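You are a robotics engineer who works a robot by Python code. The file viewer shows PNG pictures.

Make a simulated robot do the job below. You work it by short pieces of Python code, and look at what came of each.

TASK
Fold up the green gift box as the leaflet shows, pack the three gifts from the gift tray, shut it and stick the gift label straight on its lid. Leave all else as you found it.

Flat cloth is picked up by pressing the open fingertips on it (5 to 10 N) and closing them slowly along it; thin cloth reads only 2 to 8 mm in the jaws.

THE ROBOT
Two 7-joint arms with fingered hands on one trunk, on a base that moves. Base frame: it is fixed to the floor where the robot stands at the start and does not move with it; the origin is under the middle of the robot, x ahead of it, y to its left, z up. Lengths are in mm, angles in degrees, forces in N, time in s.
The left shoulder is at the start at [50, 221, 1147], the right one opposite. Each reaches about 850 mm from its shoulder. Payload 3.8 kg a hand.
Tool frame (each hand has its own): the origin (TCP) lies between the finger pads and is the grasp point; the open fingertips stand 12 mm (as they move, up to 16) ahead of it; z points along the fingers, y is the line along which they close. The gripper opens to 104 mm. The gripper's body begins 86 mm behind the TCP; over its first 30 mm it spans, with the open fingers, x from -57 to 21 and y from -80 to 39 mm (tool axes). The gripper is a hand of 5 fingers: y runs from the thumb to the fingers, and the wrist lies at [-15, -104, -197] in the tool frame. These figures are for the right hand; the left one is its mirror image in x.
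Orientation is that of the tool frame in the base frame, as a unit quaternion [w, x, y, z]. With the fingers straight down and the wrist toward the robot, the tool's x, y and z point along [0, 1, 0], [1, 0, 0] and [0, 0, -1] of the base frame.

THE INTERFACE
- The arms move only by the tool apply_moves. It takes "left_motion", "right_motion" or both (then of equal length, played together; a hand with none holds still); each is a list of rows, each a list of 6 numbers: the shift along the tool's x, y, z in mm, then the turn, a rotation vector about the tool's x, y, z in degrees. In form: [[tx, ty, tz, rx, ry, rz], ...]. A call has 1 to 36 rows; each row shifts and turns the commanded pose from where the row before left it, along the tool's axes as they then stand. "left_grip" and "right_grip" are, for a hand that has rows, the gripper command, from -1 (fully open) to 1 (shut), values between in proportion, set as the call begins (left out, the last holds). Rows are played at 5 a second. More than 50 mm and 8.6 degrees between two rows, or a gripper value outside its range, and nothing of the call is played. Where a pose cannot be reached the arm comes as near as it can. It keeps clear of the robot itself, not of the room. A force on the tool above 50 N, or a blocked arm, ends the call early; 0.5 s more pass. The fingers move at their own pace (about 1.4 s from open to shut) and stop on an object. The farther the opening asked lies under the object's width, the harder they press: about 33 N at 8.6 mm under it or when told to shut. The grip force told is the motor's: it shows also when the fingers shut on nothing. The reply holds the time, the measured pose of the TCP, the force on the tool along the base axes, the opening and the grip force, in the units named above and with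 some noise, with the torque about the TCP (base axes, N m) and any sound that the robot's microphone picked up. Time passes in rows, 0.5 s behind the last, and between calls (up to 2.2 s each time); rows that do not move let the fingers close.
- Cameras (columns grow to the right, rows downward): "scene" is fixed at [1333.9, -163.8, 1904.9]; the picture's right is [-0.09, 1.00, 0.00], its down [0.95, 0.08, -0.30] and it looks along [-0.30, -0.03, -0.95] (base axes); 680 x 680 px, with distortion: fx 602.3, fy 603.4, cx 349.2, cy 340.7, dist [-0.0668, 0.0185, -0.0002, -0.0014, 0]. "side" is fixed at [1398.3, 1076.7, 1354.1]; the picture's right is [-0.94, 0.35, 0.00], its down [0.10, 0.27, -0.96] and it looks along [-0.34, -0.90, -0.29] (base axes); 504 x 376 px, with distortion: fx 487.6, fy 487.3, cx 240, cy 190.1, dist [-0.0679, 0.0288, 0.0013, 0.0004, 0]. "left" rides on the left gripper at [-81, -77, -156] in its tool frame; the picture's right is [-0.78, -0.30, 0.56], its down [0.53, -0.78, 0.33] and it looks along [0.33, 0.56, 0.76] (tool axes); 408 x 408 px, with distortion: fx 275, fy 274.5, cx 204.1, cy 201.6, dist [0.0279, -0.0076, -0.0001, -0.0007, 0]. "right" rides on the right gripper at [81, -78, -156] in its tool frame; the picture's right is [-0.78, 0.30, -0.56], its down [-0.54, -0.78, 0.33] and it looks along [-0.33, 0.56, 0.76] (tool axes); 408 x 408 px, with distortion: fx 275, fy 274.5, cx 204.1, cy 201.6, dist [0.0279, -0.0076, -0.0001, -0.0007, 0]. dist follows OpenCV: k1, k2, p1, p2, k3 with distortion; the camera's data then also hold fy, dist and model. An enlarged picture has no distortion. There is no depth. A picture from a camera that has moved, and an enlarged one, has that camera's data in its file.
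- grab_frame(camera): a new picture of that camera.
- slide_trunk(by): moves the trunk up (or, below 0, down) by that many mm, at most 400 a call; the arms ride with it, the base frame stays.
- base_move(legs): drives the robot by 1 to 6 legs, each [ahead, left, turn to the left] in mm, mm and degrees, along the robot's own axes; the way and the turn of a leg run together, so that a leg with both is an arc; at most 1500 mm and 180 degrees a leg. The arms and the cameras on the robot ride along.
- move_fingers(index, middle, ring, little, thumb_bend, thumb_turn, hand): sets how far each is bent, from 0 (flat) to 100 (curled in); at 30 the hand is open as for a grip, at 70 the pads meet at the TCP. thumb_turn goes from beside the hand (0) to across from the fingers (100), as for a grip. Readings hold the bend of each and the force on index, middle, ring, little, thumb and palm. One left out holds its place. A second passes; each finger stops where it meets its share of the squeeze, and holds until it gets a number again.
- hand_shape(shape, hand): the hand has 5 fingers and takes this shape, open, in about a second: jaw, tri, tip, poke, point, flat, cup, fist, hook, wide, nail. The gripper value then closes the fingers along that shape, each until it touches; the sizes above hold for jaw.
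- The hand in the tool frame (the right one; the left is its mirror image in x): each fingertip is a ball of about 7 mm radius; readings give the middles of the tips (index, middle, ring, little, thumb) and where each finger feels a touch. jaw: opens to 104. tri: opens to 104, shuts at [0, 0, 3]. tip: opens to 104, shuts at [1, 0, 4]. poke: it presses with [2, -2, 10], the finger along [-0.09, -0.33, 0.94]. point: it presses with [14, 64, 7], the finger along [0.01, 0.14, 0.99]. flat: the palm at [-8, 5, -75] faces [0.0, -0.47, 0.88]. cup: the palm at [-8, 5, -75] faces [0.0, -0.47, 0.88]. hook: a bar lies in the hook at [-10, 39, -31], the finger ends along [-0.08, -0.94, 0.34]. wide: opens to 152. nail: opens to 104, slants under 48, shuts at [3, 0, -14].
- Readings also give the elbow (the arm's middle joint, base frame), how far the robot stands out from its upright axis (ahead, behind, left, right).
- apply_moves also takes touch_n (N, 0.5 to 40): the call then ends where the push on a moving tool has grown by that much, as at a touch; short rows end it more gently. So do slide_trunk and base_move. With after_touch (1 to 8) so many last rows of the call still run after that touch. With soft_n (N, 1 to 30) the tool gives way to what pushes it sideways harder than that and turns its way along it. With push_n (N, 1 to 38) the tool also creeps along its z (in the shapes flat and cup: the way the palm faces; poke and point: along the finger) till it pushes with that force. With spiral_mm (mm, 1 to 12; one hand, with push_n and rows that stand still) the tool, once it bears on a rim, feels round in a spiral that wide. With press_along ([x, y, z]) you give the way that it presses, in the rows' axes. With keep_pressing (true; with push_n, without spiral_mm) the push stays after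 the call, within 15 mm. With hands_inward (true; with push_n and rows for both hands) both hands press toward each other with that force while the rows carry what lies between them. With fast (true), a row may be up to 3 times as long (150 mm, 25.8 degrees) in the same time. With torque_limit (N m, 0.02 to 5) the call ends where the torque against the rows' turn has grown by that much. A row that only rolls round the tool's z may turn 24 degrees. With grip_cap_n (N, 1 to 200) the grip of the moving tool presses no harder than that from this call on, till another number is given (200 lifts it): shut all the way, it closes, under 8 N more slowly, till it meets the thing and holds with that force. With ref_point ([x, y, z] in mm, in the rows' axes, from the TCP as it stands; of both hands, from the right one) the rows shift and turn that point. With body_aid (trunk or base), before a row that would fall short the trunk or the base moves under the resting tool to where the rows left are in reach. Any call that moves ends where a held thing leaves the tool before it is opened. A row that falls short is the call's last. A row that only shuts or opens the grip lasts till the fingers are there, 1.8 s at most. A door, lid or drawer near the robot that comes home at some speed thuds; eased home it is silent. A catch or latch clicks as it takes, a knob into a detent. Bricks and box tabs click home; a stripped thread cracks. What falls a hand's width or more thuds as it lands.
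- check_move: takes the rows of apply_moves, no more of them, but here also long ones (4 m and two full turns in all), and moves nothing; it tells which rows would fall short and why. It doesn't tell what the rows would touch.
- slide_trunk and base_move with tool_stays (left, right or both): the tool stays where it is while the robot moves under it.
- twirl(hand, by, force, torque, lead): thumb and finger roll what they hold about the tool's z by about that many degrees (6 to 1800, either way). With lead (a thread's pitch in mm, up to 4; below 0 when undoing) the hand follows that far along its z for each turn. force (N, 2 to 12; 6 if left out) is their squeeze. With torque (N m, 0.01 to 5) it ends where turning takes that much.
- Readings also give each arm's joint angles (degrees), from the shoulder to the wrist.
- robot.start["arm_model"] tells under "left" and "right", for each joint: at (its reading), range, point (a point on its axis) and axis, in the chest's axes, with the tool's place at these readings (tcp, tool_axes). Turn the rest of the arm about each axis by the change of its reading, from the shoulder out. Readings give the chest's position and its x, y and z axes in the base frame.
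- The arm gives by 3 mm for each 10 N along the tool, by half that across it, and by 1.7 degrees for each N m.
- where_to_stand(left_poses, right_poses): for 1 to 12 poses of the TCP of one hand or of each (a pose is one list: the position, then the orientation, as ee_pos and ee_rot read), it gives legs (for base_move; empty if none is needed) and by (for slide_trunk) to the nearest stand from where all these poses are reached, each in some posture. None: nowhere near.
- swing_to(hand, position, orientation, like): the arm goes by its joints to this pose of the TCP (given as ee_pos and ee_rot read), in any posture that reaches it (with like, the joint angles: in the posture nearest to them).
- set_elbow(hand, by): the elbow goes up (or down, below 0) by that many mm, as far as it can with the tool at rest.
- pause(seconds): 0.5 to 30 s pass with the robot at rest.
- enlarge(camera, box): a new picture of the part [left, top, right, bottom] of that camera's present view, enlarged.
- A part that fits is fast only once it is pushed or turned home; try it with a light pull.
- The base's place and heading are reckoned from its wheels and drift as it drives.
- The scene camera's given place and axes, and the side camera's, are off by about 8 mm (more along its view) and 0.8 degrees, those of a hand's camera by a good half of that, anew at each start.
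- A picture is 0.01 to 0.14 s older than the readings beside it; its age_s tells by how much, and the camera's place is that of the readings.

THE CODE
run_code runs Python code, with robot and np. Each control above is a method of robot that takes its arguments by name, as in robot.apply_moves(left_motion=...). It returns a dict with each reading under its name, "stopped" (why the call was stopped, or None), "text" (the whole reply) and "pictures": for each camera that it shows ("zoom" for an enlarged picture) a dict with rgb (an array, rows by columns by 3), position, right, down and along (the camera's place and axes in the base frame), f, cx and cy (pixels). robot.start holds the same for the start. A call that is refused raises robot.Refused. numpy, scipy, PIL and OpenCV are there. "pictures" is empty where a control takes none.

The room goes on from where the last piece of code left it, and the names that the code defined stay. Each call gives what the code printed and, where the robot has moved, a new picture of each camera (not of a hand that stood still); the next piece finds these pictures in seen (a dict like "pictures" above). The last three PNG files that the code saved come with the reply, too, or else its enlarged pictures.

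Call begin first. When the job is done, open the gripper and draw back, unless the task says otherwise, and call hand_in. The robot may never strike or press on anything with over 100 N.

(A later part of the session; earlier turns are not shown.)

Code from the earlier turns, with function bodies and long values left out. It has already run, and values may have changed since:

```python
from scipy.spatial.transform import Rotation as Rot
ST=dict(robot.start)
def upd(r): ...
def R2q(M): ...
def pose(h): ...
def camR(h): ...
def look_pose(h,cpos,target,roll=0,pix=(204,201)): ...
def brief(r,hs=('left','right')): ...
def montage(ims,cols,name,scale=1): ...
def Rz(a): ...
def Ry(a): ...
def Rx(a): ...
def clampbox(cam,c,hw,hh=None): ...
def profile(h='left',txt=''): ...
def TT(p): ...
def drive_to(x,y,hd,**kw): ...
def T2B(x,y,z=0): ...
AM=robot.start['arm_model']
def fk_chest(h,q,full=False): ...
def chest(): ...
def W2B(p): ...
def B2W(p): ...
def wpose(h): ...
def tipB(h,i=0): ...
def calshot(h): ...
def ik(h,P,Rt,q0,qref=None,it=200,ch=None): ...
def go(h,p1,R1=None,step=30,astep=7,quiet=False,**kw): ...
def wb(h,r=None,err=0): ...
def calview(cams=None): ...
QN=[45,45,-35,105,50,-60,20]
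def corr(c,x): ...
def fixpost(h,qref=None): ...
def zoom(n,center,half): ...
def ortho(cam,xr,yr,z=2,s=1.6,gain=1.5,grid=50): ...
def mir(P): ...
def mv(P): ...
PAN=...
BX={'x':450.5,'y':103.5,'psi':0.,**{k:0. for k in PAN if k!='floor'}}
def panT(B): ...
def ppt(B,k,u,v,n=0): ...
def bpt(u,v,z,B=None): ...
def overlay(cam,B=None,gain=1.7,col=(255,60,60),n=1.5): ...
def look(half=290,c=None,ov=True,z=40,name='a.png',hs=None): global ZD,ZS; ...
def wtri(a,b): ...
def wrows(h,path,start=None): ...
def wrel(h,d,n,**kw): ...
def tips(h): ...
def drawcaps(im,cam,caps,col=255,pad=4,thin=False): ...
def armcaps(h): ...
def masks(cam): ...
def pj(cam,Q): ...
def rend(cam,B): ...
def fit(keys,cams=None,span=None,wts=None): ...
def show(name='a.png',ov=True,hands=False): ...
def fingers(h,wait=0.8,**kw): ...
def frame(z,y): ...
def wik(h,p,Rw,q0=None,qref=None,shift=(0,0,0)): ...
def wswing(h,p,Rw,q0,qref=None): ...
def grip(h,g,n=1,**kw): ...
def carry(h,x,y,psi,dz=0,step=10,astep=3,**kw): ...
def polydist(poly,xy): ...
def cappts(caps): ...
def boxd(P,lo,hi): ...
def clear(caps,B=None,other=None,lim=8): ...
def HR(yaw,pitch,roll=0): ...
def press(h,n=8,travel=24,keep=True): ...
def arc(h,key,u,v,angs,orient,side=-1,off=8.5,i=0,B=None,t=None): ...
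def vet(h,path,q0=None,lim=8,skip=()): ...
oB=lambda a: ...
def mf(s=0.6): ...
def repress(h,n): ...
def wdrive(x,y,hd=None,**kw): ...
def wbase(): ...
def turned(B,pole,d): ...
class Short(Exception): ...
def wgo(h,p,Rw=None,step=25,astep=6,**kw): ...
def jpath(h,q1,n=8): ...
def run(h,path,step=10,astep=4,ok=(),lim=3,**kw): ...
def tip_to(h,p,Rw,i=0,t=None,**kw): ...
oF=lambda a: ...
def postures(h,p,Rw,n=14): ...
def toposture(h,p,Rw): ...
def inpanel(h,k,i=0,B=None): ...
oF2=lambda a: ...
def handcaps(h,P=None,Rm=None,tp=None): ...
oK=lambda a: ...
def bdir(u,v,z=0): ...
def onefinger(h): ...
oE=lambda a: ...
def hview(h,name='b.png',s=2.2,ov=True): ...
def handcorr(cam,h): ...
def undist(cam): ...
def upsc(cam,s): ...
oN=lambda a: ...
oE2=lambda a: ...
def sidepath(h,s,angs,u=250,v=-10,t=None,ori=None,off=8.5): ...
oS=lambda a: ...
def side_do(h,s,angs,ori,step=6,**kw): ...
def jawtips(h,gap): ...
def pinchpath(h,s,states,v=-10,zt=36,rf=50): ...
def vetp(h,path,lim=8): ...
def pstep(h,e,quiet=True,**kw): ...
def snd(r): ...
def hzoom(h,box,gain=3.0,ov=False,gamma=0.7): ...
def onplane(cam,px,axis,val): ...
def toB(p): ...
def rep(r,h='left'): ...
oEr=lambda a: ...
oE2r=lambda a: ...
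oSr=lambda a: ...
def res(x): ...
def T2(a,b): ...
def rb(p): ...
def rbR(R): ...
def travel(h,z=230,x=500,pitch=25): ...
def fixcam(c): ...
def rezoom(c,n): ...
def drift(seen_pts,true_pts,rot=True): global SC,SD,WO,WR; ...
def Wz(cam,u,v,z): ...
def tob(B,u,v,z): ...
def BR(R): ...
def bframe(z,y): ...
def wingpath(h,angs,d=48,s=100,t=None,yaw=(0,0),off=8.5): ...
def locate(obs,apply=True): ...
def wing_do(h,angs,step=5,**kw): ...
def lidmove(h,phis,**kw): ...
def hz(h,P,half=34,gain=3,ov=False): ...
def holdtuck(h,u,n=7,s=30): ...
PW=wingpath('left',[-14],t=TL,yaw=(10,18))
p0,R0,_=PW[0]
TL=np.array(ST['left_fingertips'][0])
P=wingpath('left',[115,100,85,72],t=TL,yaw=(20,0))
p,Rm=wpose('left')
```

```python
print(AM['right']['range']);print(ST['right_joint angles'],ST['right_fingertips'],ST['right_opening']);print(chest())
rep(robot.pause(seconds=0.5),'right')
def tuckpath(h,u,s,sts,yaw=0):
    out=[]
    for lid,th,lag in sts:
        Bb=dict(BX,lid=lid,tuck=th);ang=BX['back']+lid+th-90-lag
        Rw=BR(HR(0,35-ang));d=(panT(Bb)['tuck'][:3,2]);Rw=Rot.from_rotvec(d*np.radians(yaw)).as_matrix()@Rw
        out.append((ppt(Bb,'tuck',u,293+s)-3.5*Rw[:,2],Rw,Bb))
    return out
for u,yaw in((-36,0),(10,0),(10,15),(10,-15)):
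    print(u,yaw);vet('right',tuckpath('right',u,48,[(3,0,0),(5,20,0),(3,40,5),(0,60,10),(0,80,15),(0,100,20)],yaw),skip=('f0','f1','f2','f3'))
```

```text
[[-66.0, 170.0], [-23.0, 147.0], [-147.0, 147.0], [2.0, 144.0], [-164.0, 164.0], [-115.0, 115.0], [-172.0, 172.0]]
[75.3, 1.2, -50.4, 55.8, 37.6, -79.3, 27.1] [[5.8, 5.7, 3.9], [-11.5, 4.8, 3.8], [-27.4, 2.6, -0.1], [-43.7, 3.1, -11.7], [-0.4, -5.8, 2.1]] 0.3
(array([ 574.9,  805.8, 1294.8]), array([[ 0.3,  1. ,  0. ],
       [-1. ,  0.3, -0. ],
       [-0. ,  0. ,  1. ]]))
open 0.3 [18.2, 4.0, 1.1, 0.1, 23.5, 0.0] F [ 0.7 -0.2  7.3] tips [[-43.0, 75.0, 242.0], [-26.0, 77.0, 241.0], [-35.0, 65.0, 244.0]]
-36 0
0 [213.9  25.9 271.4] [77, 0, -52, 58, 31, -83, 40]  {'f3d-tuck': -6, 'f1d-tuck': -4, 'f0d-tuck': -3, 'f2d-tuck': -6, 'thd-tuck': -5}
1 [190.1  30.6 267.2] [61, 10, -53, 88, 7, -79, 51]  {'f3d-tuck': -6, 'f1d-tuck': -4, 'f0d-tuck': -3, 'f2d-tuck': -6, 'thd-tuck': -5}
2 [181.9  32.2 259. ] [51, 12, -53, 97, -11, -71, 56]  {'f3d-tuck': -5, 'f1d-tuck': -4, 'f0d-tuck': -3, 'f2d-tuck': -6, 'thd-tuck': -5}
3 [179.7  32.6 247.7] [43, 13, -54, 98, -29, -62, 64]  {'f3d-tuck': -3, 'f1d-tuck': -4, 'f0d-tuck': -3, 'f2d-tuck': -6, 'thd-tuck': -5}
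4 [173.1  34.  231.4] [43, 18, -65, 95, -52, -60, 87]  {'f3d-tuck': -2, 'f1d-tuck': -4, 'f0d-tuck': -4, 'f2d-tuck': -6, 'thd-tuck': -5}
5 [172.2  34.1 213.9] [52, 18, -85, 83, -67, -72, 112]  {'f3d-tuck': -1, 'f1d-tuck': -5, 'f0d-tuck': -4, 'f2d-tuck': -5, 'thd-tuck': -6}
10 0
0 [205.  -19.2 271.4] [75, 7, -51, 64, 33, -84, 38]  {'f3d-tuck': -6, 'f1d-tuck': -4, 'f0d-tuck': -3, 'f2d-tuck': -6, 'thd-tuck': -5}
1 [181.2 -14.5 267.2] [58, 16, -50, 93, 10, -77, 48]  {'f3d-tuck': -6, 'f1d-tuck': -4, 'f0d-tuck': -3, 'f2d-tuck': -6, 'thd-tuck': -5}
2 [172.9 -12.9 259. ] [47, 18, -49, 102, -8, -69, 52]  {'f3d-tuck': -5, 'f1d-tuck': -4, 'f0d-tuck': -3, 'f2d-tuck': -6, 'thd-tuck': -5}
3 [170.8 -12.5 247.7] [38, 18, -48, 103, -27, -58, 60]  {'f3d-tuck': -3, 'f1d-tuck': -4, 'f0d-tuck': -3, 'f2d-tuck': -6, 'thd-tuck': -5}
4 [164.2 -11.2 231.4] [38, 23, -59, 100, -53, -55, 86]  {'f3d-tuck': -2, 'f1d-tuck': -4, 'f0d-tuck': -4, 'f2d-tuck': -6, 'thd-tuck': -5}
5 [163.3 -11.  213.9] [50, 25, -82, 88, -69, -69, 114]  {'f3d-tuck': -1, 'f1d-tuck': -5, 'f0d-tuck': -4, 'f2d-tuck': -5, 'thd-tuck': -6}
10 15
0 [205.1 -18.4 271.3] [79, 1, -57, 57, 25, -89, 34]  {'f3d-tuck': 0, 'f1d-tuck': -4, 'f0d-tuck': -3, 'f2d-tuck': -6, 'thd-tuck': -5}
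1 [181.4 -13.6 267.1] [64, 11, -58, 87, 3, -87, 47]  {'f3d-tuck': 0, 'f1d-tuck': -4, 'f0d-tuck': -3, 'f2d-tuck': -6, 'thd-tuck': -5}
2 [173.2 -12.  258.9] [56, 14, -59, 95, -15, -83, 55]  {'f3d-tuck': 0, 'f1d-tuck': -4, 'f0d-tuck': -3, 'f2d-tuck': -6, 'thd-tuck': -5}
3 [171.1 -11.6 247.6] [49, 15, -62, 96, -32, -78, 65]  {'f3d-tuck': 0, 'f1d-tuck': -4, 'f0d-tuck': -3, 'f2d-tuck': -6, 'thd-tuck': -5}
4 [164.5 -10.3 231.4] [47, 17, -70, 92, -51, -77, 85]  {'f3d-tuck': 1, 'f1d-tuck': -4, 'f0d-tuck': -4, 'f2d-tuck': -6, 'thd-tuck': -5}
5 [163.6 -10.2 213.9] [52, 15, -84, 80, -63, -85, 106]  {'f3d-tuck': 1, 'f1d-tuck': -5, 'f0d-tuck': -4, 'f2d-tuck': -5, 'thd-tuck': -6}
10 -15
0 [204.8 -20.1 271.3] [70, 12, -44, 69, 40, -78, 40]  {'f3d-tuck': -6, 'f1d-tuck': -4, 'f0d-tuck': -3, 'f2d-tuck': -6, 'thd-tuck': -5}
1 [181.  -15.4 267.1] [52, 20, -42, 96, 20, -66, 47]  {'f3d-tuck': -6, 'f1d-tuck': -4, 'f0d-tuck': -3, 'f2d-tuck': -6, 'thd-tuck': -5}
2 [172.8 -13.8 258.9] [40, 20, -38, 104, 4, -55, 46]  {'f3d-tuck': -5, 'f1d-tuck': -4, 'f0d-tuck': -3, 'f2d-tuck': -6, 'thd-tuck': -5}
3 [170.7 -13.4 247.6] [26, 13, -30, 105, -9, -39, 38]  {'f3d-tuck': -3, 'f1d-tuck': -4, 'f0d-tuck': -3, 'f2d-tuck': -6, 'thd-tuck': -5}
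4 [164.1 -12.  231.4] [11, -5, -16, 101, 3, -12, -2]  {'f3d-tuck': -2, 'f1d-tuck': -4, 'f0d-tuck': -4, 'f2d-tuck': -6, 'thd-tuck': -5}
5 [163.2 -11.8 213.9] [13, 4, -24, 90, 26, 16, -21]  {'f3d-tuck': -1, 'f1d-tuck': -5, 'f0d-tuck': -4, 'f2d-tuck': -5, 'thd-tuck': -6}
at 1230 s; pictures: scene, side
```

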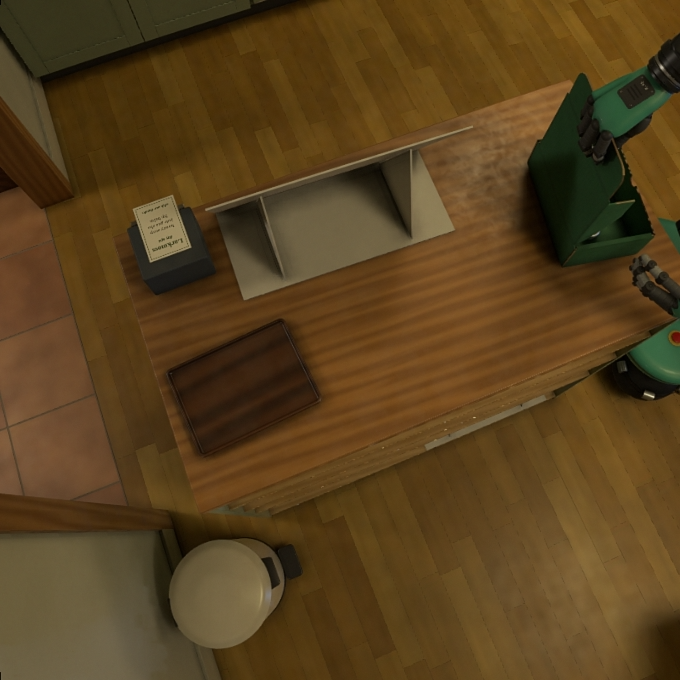

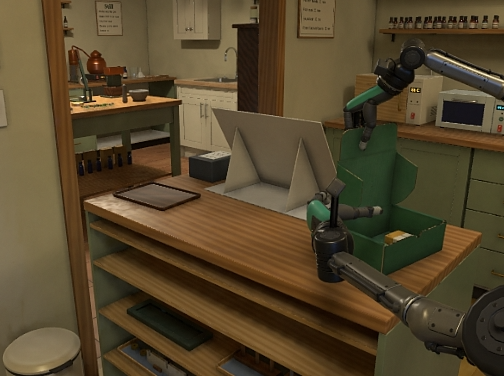

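```python
wrel('right',[0,0,2],1)
grip('right',1-30/52,2,grip_cap_n=26)
pa=ppt(BX,'tuck',0,293+48);RA=BR(HR(3,33))
run('right',[(pa-3.5*RA[:,2],RA)],step=8,ok='*')
look(230,bpt(0,40,140));fit(['x','y','psi','lid','tuck'],span=(2,1,0.5));show(hands=True)
print([inpanel('right','tuck',i) for i in (0,1,2,4)])
```

```text
right W [211.1  26.9 245.9] F [-1.  -0.4  3.2] ff [18.3, 3.7, 1.0, 0.0, 23.1, 0.1] q [75, 1, -50, 56, 38, -79, 27]  
right W [211.8  28.  244.3] F [ 0.5  0.1 -0.1] ff [0.0, 0.0, 0.1, 0.0, 0.1, 0.0] q [75, 1, -50, 56, 38, -79, 27]  
   open 30.9 force 0.0
right W [205.3 -10.2 270.2] F [ 0.1  0.  -0.4] ff [0.0, 0.1, 0.0, 0.0, 0.2, 0.1] q [74, 7, -50, 66, 32, -83, 36]  
{'x': 134.7, 'y': 4.9, 'psi': -101.6, 'lid': 7.5, 'tuck': -1.0}
[array([ -6.9, 337.8, -34.4]), array([ 10.1, 337.6, -35.3]), array([ 27. , 341.9, -37.2]), array([  2.6, 340.7,  10.8])]
at 1238 s; pictures: scene, right, side, a.png
```

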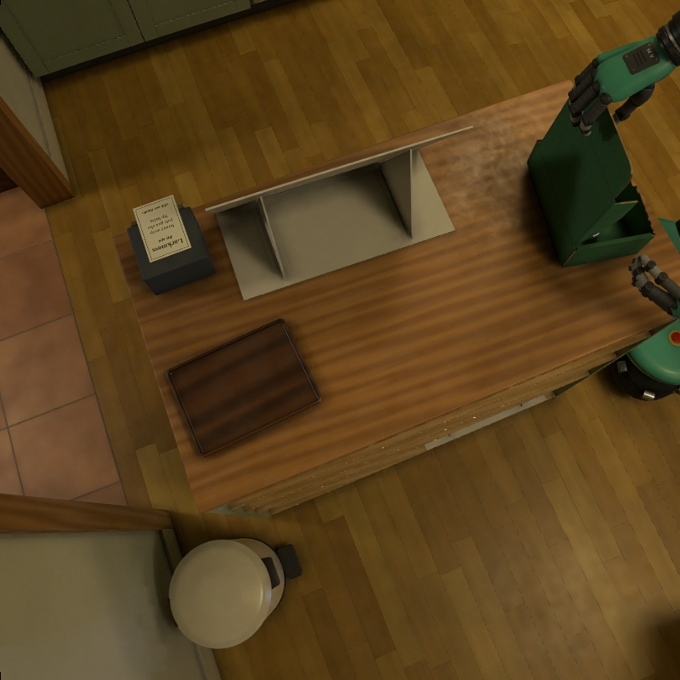

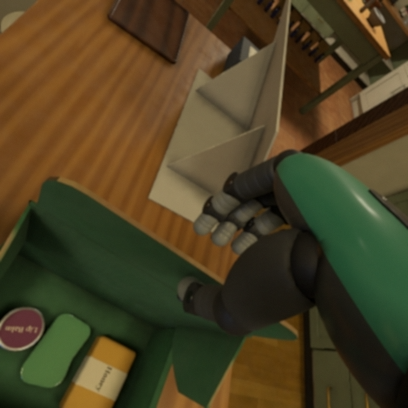

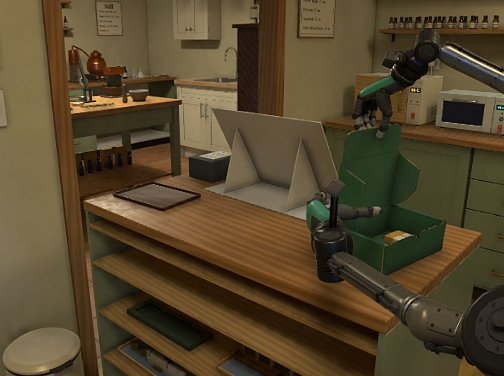

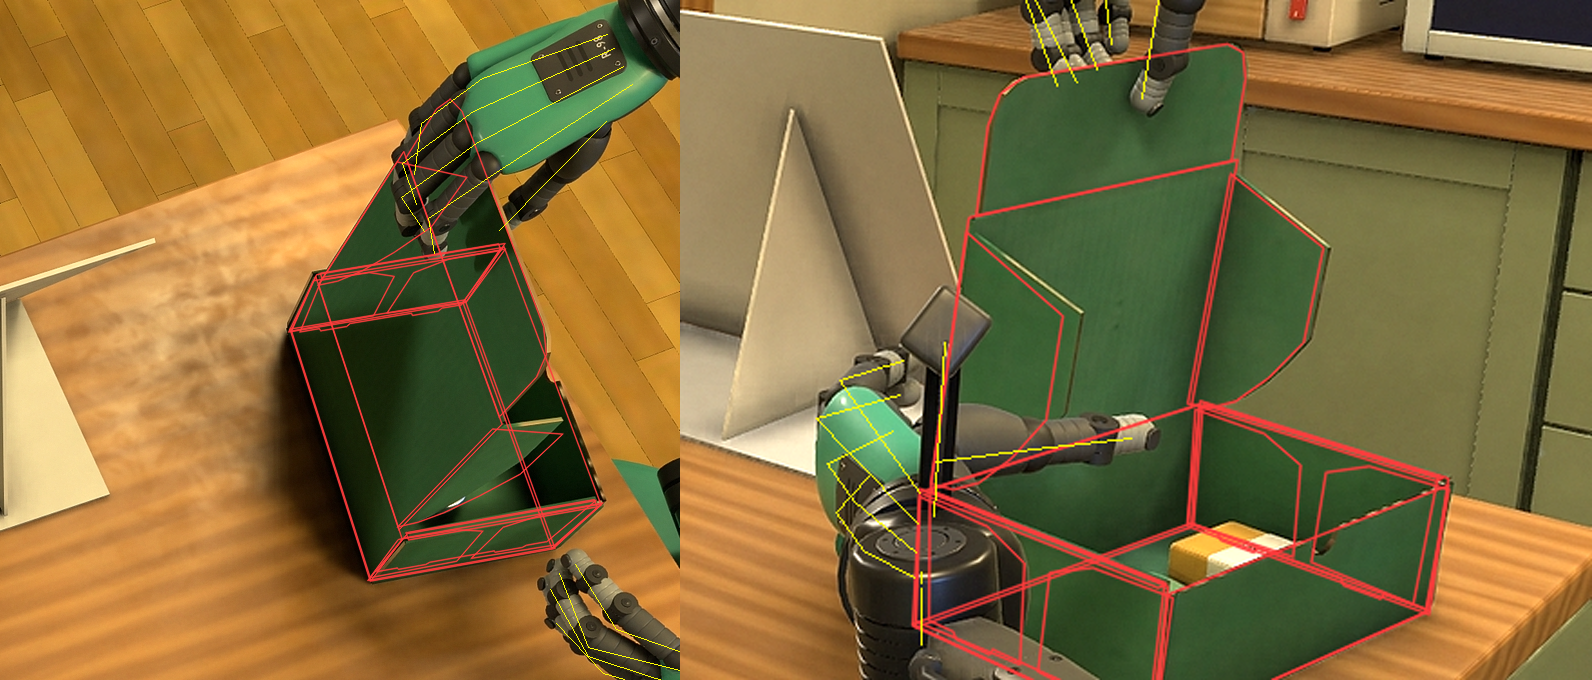

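```python
BX['tuck']=0;BX['lid']=4
def tuckpath(h,u,s,sts,twist=5):
    out=[]
    for lid,th,lag in sts:
        Bb=dict(BX,lid=lid,tuck=th);ang=BX['back']+lid+th-90-lag
        Rw=BR(HR(0,35-ang));d=(panT(Bb)['tuck'][:3,1]);Rw=Rot.from_rotvec(d*np.radians(twist)).as_matrix()@Rw
        out.append((ppt(Bb,'tuck',u,293+s)-3.0*Rw[:,2],Rw,Bb))
    return out
run('right',tuckpath('right',0,48,[(4,0,0)]),step=6,ok='*')
grip('right',0.75,grip_cap_n=26);grip('right',1,2)
r=wrel('right',[0,0,-12],12,touch_n=2.5);rep(robot.pause(seconds=0.5),'right')
look(230,bpt(0,40,140));fit(['x','y','psi','lid','tuck'],span=(2,1,0.5));show(hands=True)
print([inpanel('right','tuck',i) for i in (0,1,2,4)])
```

```text
right W [202.9  -8.9 271.2] F [ 0.1 -0.7  0.3] ff [0.0, 0.0, 0.0, 0.0, 0.0, 0.0] q [74, 8, -50, 67, 33, -83, 34]  
right W [202.4  -8.6 269.9] F [-0.4  0.5 -0.6] ff [4.9, 1.2, 0.1, 0.1, 6.4, 0.0] q [74, 7, -50, 67, 33, -83, 34]  
   open 15.6 force 17.3
right W [204.2  -8.3 272.3] F [-0.7  0.6  2.5] ff [12.5, 6.5, 2.2, 0.1, 19.9, 0.1] q [74, 8, -50, 67, 33, -83, 34]  
   open 6.1 force 25.7
right W [204.5  -8.4 272.3] F [-0.4  0.8  0.6] ff [13.5, 6.7, 2.3, 0.1, 21.1, 0.0] q [74, 7, -50, 67, 33, -83, 34] STOP stopped in row 3 (right hand): the force on the tool changed by as much as was asked; the commanded pose now lies on the row's line, as far along as the tool got 
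open 6.1 [13.6, 6.6, 2.2, 0.0, 21.3, 0.0] F [-0.5  0.3  0.9] tips [[-2.0, 79.0, 270.0], [9.0, 80.0, 270.0], [-0.0, 68.0, 273.0]]
{'x': 135.7, 'y': 4.9, 'psi': -101.6, 'lid': 4.5, 'tuck': -0.5}
[array([ -2.1, 342.5,  -9.1]), array([  9.3, 342.5, -10.2]), array([ 25.9, 345.5, -10.3]), array([ -0.3, 346. ,   1.9])]
at 1246 s; pictures: scene, right, side, a.png
```

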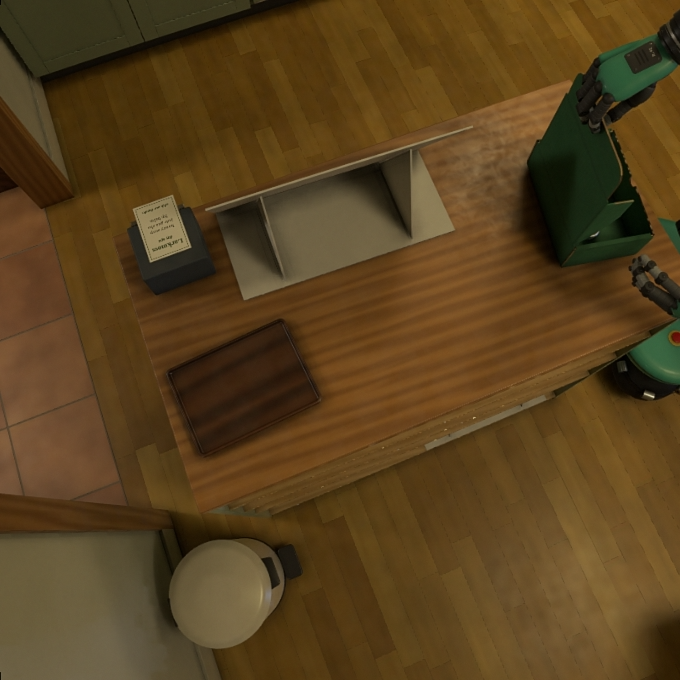

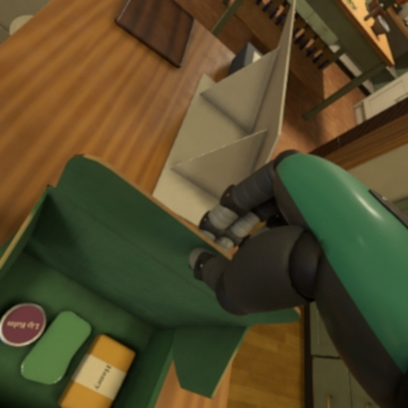

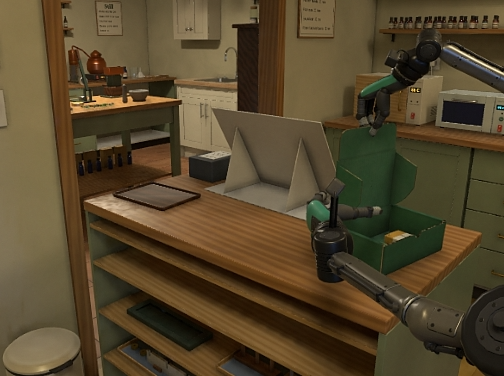

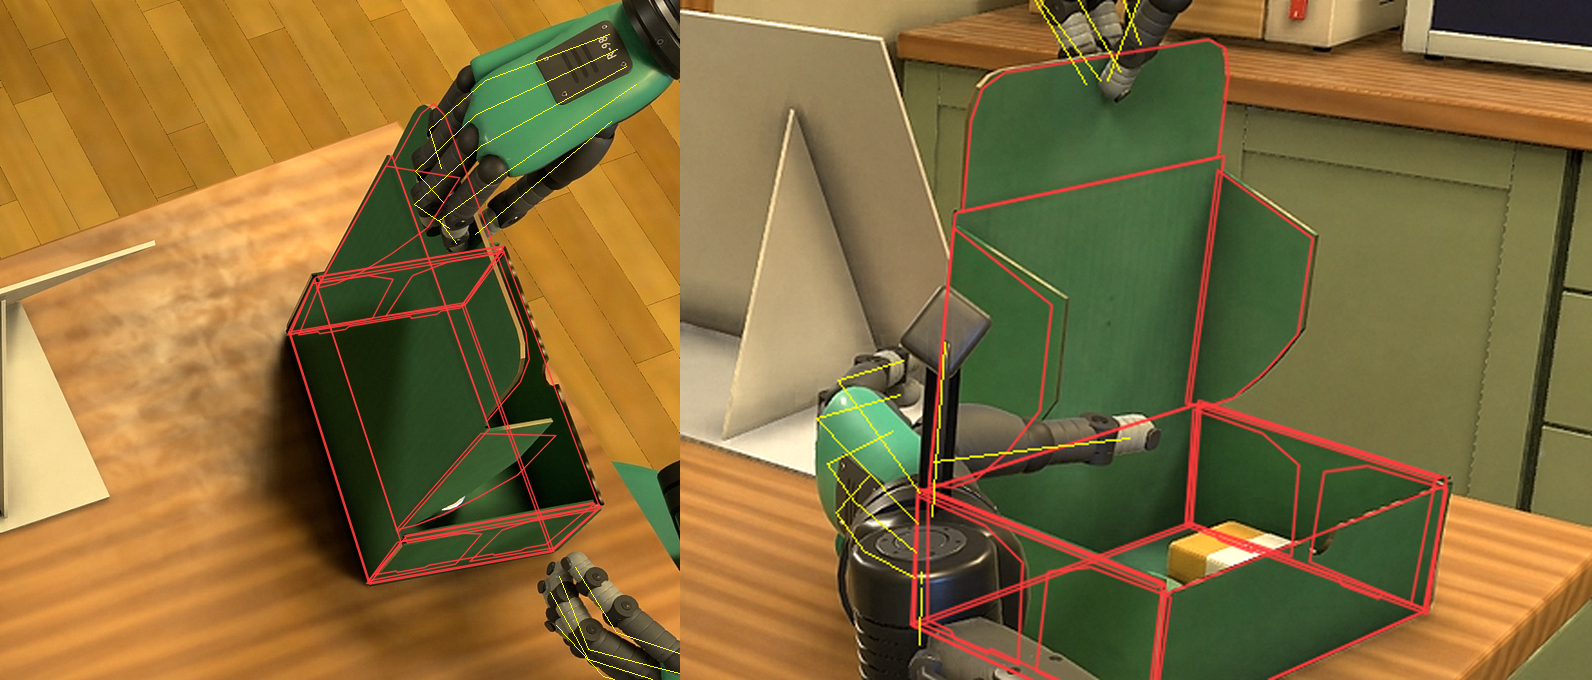

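```python
def tstep(sts,s=51,dv=3.5,dz=0):
    for st in sts:
        p,Rw,Bb=tuckpath('right',0,s,[st])[0]
        r=run('right',[(p+bdir(0,dv,dz),Rw)],step=4,astep=2.5,ok='*',quiet=True)
        BX.update(Bb);print(st,end=' ');rep(r,'right')
tstep([(6,10,0),(6,20,0),(5,30,2),(4,40,5)],dz=-1)
look(230,bpt(0,40,140));fit(['lid','tuck'],span=(4,2,1,0.5));show(hands=True)
print([inpanel('right','tuck',i) for i in (0,1,2,4)])
```

```text
(6, 10, 0) open 5.9 [11.5, 6.4, 2.5, 1.8, 22.7, 0.0] F [0.8 0.1 1. ] tips [[-7.0, 63.0, 270.0], [11.0, 64.0, 272.0], [1.0, 51.0, 270.0]]
(6, 20, 0) open 5.4 [12.4, 6.7, 2.0, 2.2, 23.6, 0.0] F [ 0.8 -0.5  1.7] tips [[-8.0, 56.0, 269.0], [11.0, 57.0, 268.0], [-0.0, 46.0, 267.0]]
(5, 30, 2) open 5.3 [12.8, 6.7, 2.2, 3.4, 25.2, 0.0] F [-0.1 -1.7  7. ] tips [[-6.0, 51.0, 270.0], [12.0, 53.0, 269.0], [2.0, 41.0, 266.0]]
(4, 40, 5) open 5.3 [13.0, 7.8, 2.8, 3.2, 24.9, 0.1] F [ 0.4 -3.  13.4] tips [[-8.0, 46.0, 267.0], [11.0, 48.0, 267.0], [-0.0, 36.0, 262.0]]
{'lid': 7.0, 'tuck': 21.0}
[array([ -7.8, 343.7,  -4.3]), array([ 10.6, 343. ,  -6.2]), array([ 26.3, 345.1,  -5. ]), array([ -0. , 344. ,   6.3])]
at 1254 s; pictures: scene, right, side, a.png
```

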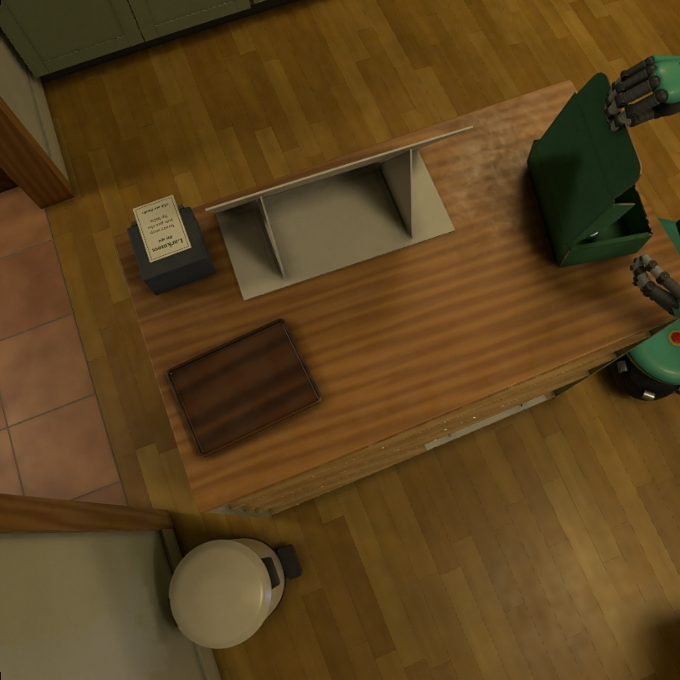

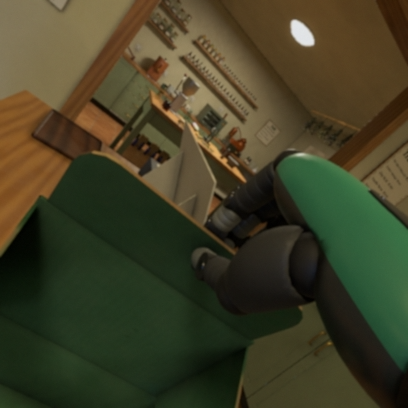

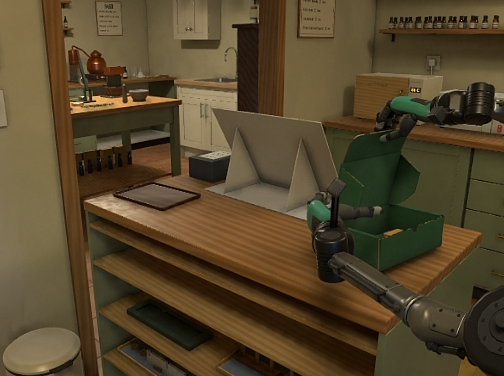

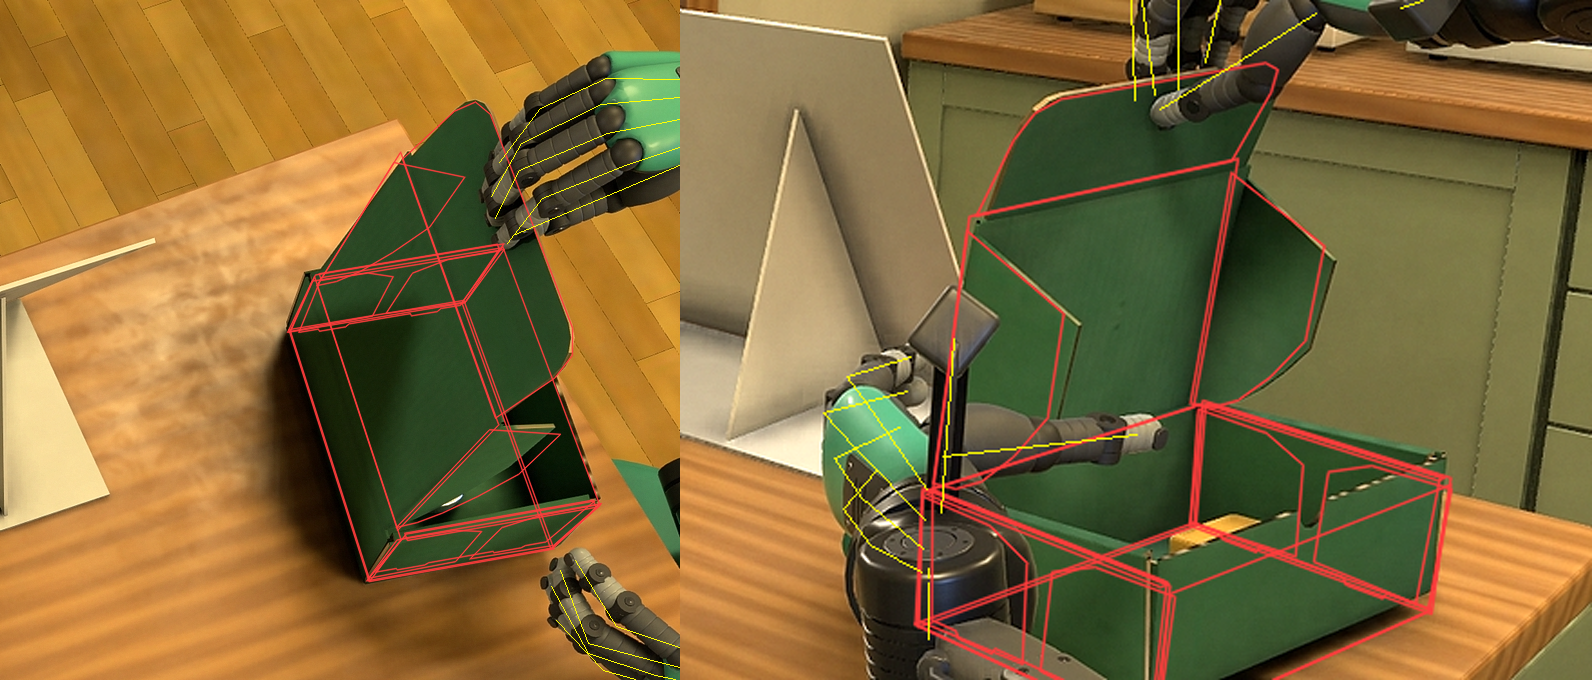

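```python
tstep([(4,35,4),(4,30,2),(4,24,0),(4,15,0)],dz=0)
look(230,bpt(0,40,140));fit(['x','y','psi','lid','tuck'],span=(4,2,1,0.5));show(hands=True)
print([inpanel('right','tuck',i) for i in (0,1,2,4)])
print(ST['left_joint angles'],AM['left']['range'],ST['left_fingertips'])
```

```text
(4, 35, 4) open 6.1 [14.2, 8.5, 3.1, 1.4, 25.0, 0.0] F [ 0.1 -2.  12.2] tips [[-3.0, 53.0, 265.0], [10.0, 53.0, 266.0], [0.0, 42.0, 262.0]]
(4, 30, 2) open 6.1 [14.1, 8.1, 3.0, 1.4, 25.2, 0.0] F [ 1.  -1.5 11. ] tips [[-6.0, 54.0, 266.0], [9.0, 55.0, 267.0], [-1.0, 44.0, 263.0]]
(4, 24, 0) open 6.2 [13.9, 8.3, 3.4, 0.6, 25.9, 0.1] F [-0.6 -2.3 11. ] tips [[-9.0, 61.0, 269.0], [11.0, 61.0, 270.0], [1.0, 50.0, 267.0]]
(4, 15, 0) open 6.2 [13.7, 7.4, 3.5, 0.8, 25.6, 0.0] F [ 0.6 -1.1  9.9] tips [[-10.0, 69.0, 269.0], [10.0, 68.0, 269.0], [-2.0, 57.0, 268.0]]
{'x': 138.2, 'y': 5.4, 'psi': -103.0, 'lid': 6.5, 'tuck': 1.0}
[array([-10.5, 341.7,  -5.4]), array([  9. , 342.4,  -5.1]), array([ 26.5, 344.7,  -6.1]), array([ -2.4, 342.4,   6.4])]
[9.1, 43.5, -18.8, 91.5, 140.2, -30.1, -7.5] [[-66.0, 170.0], [-23.0, 147.0], [-147.0, 147.0], [2.0, 144.0], [-164.0, 164.0], [-115.0, 115.0], [-172.0, 172.0]] [[-5.8, 58.0, 2.9], [10.9, 59.9, 4.4], [27.7, 60.0, 0.4], [43.3, 57.3, -19.0], [0.2, -60.1, 1.2]]
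at 1261 s; pictures: scene, right, side, a.png
```

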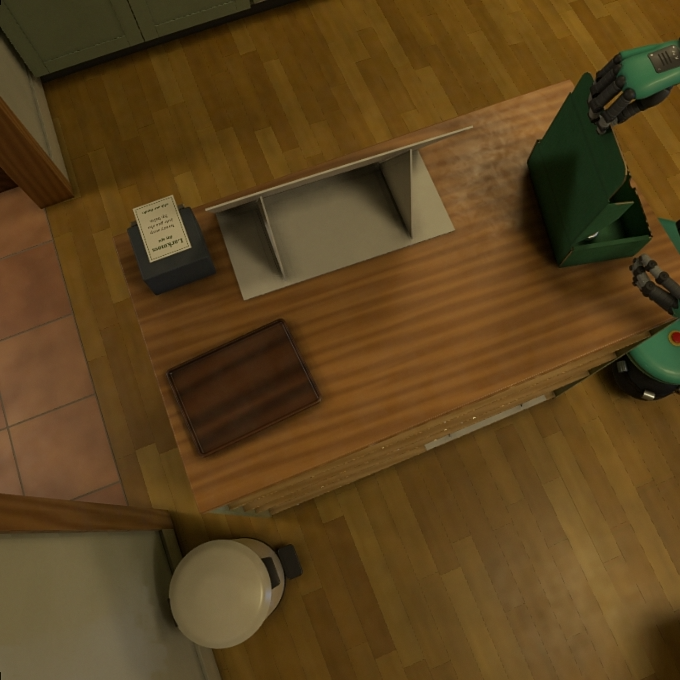

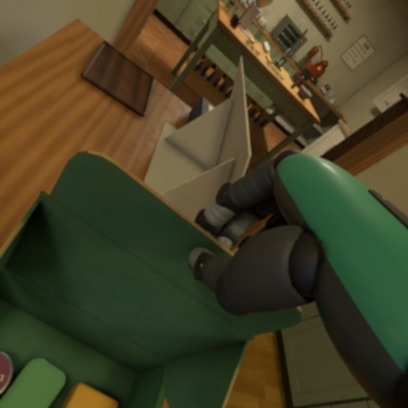

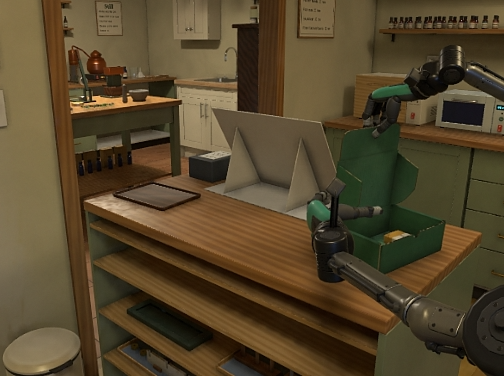

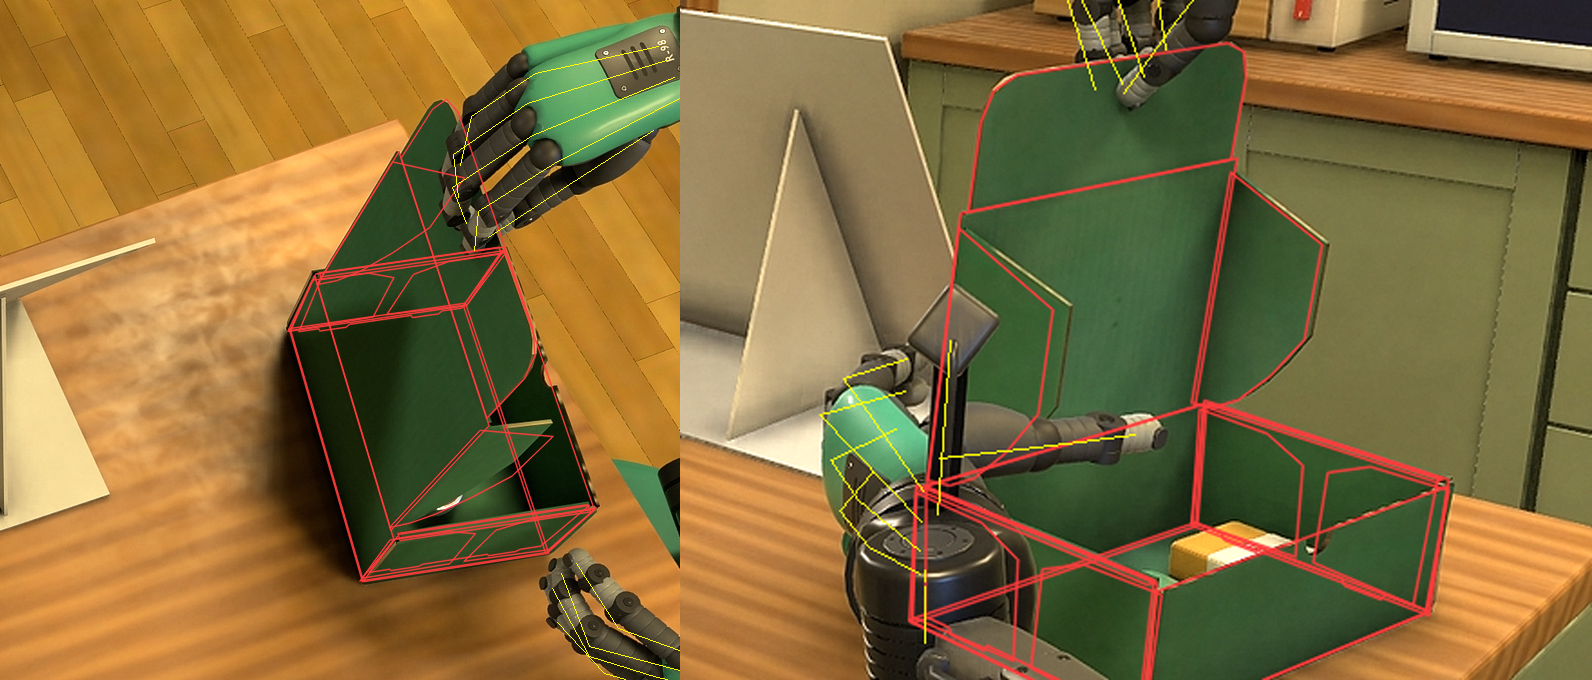

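```python
wrel('right',[0,0,1.5],2)
pL,RL=wpose('left');print(toB(pL),np.round(Rz(-BX['psi'])@RL,2))
RP=tuckpath('right',0,51,[(2,40,5),(0,70,12),(0,100,20)])
ocs=[handcaps('right',p,Rw) for p,Rw,_ in RP]
tp=np.array([[-6,7,4],[11,7,4],[27,8,0],[42,10,-12],[0,-8,3.]])
for yaw in (-20,-40,-60):
  for pitch in (20,35,50):
    for roll in (0,-20,20):
        Rw=BR(HR(yaw,pitch,roll));p=bpt(-111,-45,86)-Rw@tp[1]
        q,e,a,pts=wik('left',p,Rw,QN,QN)
        caps=handcaps('left',p,Rw,tp)+[(pts[5],pts[3],38,'fore')]
        d=min([99]+[v for oc in ocs for k,v in clear(caps,BX,oc,60).items() if k[1]=='hand'])
        c={'%s-%s'%k:v for k,v in clear(caps,BX,None,6).items() if not k[0].endswith('d')}
        print(yaw,pitch,roll,np.round(q).astype(int).tolist(),round(e,1),'hand',d,c)
```

```text
right W [196.3  -7.9 270.4] F [-0.1  0.5  7.3] ff [12.7, 7.2, 3.4, 0.9, 24.9, 0.0] q [66, 15, -53, 85, 21, -76, 43]  
[-185.3  -46.4  169.5] [[-0.  -0.1  1. ]
 [-0.   1.   0.1]
 [-1.  -0.  -0. ]]
-20 20 0 [28, 38, -44, 111, 19, -56, 34] 0.0 hand 7 {}
-20 20 -20 [22, 37, -35, 109, 29, -51, 41] 0.0 hand -15 {}
-20 20 20 [33, 37, -53, 111, 9, -62, 27] 0.0 hand -13 {}
-20 35 0 [41, 34, -49, 102, 34, -71, 30] 0.0 hand -33 {}
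-20 35 -20 [36, 35, -42, 101, 40, -66, 41] 0.0 hand -23 {}
-20 35 20 [45, 33, -56, 104, 26, -74, 20] 0.0 hand -28 {}
-20 50 0 [51, 27, -52, 89, 44, -83, 26] 0.0 hand -8 {'f1p-wl': 5, 'palm-wl': 4, 'f2p-wl': 2}
-20 50 -20 [47, 29, -46, 89, 48, -81, 38] 0.0 hand 18 {'f0p-wl': 6, 'f1p-wl': 5, 'palm-wl': 2}
-20 50 20 [54, 27, -58, 91, 39, -85, 14] 0.0 hand -23 {'palm-wl': 4, 'f3p-wl': -3}
-40 20 0 [33, 44, -46, 105, 48, -44, 5] 0.0 hand 27 {}
-40 20 -20 [30, 42, -39, 100, 63, -45, 7] 0.0 hand 23 {}
-40 20 20 [34, 45, -51, 110, 32, -45, 2] 0.0 hand 9 {}
-40 35 0 [43, 38, -49, 99, 51, -64, 5] 0.0 hand -20 {'f2p-wl': 6}
-40 35 -20 [40, 36, -43, 94, 60, -64, 13] 0.0 hand -4 {}
-40 35 20 [45, 39, -55, 103, 42, -63, -3] 0.0 hand 5 {}
-40 50 0 [52, 29, -52, 87, 53, -80, 4] 0.0 hand -27 {'palm-wl': -1, 'f2p-wl': 1, 'f3p-wl': -3}
-40 50 -20 [50, 28, -47, 83, 59, -80, 15] 0.0 hand 11 {'f1p-wl': -1, 'palm-wl': -4, 'f2p-wl': 5}
-40 50 20 [53, 30, -58, 92, 47, -79, -7] 0.0 hand -30 {}
-60 20 0 [33, 39, -38, 95, 76, -53, -35] 0.0 hand 42 {}
-60 20 -20 [33, 34, -31, 86, 82, -62, -27] 0.0 hand 99 {'f2p-wl': 5}
-60 20 20 [35, 46, -47, 102, 68, -42, -40] 0.1 hand 18 {}
-60 35 0 [44, 36, -46, 91, 67, -66, -24] 0.0 hand 19 {'f3p-wl': 1}
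-60 35 -20 [44, 32, -40, 83, 73, -71, -15] 0.0 hand 27 {'f2p-wl': 0}
-60 35 20 [45, 40, -52, 99, 60, -60, -32] 0.0 hand 22 {}
-60 50 0 [53, 28, -52, 83, 62, -80, -19] 0.0 hand -19 {'palm-wl': -7, 'f3p-wl': -4}
-60 50 -20 [53, 25, -47, 75, 66, -83, -8] 0.0 hand 13 {'palm-wl': -8, 'f2p-wl': -7, 'f3p-wl': -1}
-60 50 20 [53, 32, -57, 91, 57, -76, -30] 0.0 hand -1 {}
at 1264 s; pictures: scene, side
```

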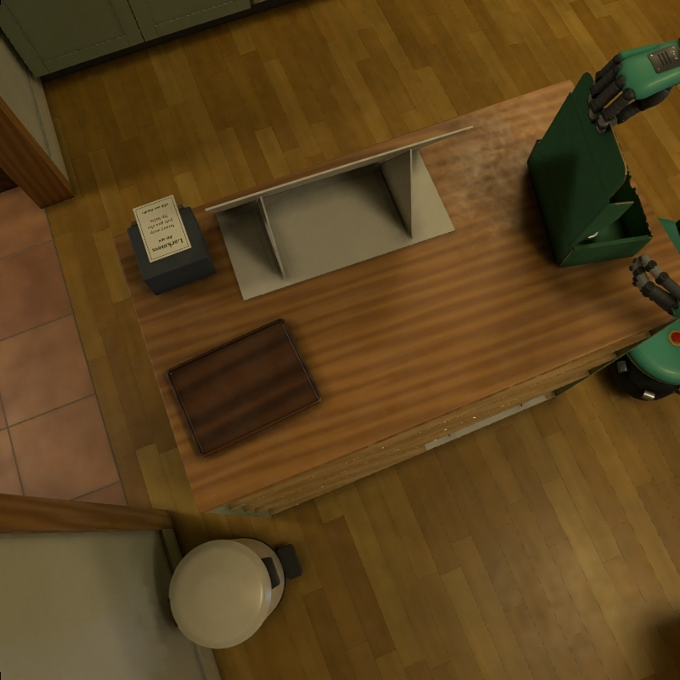

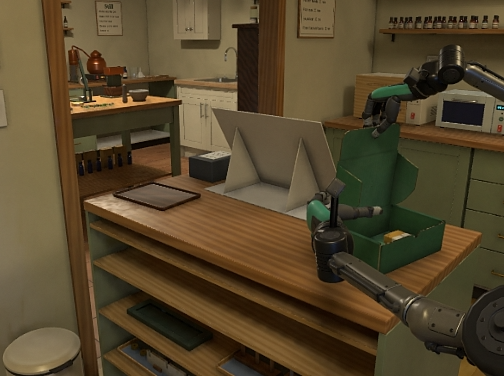

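```python
upd(robot.hand_shape(shape='flat',hand='left'));upd(robot.pause(seconds=0.6));tp=np.array(ST['left_fingertips']);print(tp)
for yaw in (-45,-60,-75):
  for pitch in (12,22):
    for roll in (0,-15):
        Rw=BR(HR(yaw,pitch,roll));p=bpt(-103,-40,86)-Rw@tp[1]
        q,e,a,pts=wik('left',p,Rw,QN,QN)
        caps=handcaps('left',p,Rw,tp)+[(pts[5],pts[3],38,'fore')]
        d=min([99]+[v for oc in ocs for k,v in clear(caps,BX,oc,60).items() if k[1]=='hand'])
        c={'%s-%s'%k:v for k,v in clear(caps,BX,None,6).items() if not k[1] in('sl','il')}
        print(yaw,pitch,roll,np.round(q).astype(int).tolist(),round(e,1),'hand',d,c)
```

```text
[[-11.8  95.9 -25.5]
 [ 10.3 104.8 -18.8]
 [ 33.2  98.7 -24. ]
 [ 54.1  74.9 -34.6]
 [-40.4  56.7 -47.2]]
-45 12 0 [25, 61, -55, 107, 65, -15, -11] 0.1 hand 39 {'f1d-tl': 2}
-45 12 -15 [10, 51, -33, 106, 80, -28, -21] 0.1 hand 30 {'f2d-tl': 3, 'f1d-tl': 2}
-45 22 0 [24, 58, -46, 111, 60, -34, -6] 0.0 hand 31 {'f1d-tl': 2}
-45 22 -15 [19, 56, -39, 109, 69, -38, -2] 0.0 hand 23 {'f2d-tl': 4, 'f1d-tl': 2}
-60 12 0 [11, 38, -18, 94, 88, -51, -61] 0.1 hand 49 {'f1d-tl': 2, 'f2d-tl': 4, 'f0d-tl': 5}
-60 12 -15 [11, 36, -16, 92, 90, -57, -49] 0.1 hand 40 {'f2d-tl': 0, 'f1d-tl': 2}
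-60 22 0 [20, 48, -30, 98, 82, -51, -45] 0.1 hand 42 {'f2d-tl': 5, 'f1d-tl': 2}
-60 22 -15 [19, 45, -26, 96, 85, -57, -35] 0.0 hand 34 {'f2d-tl': 1, 'f1d-tl': 2}
-75 12 0 [23, 31, -17, 75, 92, -72, -78] 0.1 hand 99 {'f1d-tl': 2, 'f2d-tl': 3, 'f0d-tl': 3}
-75 12 -15 [25, 30, -17, 73, 93, -77, -65] 0.1 hand 55 {'f2d-tl': -3, 'f1d-tl': 2}
-75 22 0 [28, 37, -25, 82, 88, -70, -67] 0.1 hand 56 {'f1d-tl': 2, 'f2d-tl': 4, 'f0d-tl': 5}
-75 22 -15 [29, 36, -24, 79, 89, -75, -54] 0.1 hand 48 {'f2d-tl': -1, 'f1d-tl': 2}
at 1267 s; pictures: scene, left, side
```

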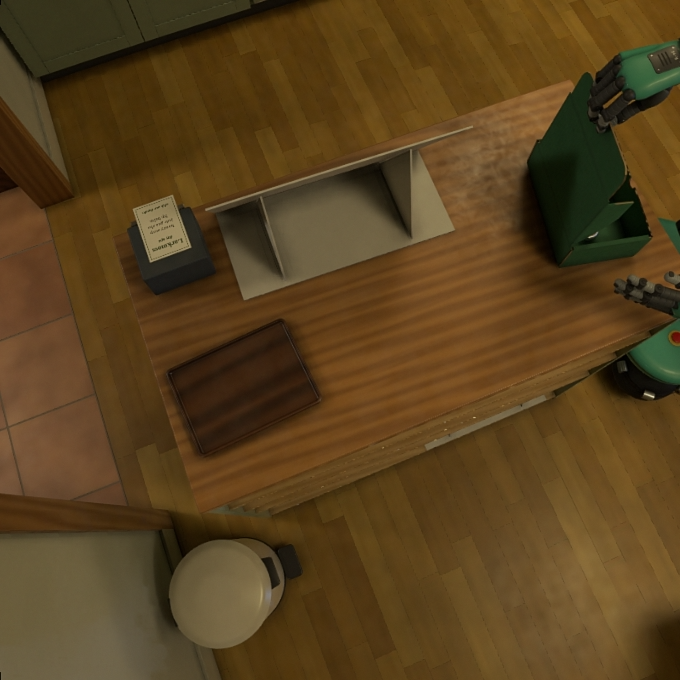

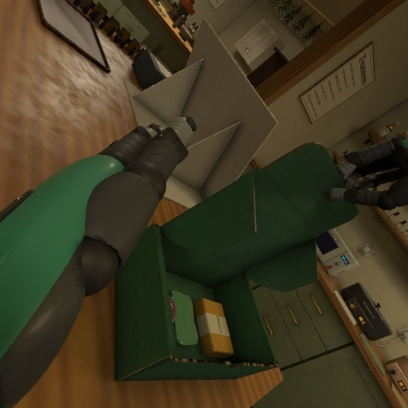

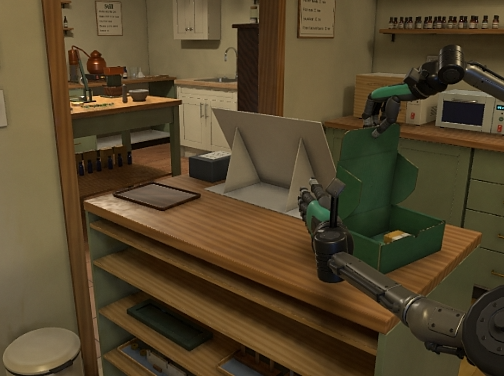

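```python
Rw=BR(HR(-60,18));pw=bpt(-100,-38,86)-Rw@tp[1]
run('left',[(pw+bdir(-70,-20,60),Rw),(pw+[0,0,14],Rw)],step=14,astep=5,lim=6)
r=wrel('left',[0,0,-24],16,touch_n=2.5);rep(r,'left')
r=wrel('left',[0,0,-1.5],2);mf()
look(230,bpt(0,40,140));show(hands=True)
```

```text
left W [ 85.7 196.6  53.4] F [-0.8  0.2 -0.4] ff [0.1, 0.0, 0.1, 0.1, 0.2, 0.0] q [22, 51, -35, 98, 90, -45, -47]  
left W [ 87.8 197.2  29. ] F [ 0.6 -0.2  0. ] ff [0.0, 0.0, 0.4, 0.1, 0.0, 0.0] q [21, 49, -35, 95, 90, -44, -51]  
open 0.3 [0.0, 0.0, 0.4, 0.1, 0.0, 0.0] F [0.1 0.6 0. ] tips [[-97.0, -60.0, 81.0], [-99.0, -36.0, 78.0], [-121.0, -107.0, 91.0]]
left W [ 86.7 197.9  27.8] F [-0.2  0.6  1.4] ff [0.0, 0.1, 1.0, 0.0, 0.1, 0.0] q [21, 49, -35, 95, 90, -44, -51]  
   mean F: L [0.51, 0.11, 1.67] [0.1, 0.0, 2.1, 0.1, 0.0, 0.1]  R [-0.99, -0.85, 6.63] [13.9, 6.8, 3.3, 0.9, 25.5, 0.0]
at 1278 s; pictures: scene, left, side, a.png
```

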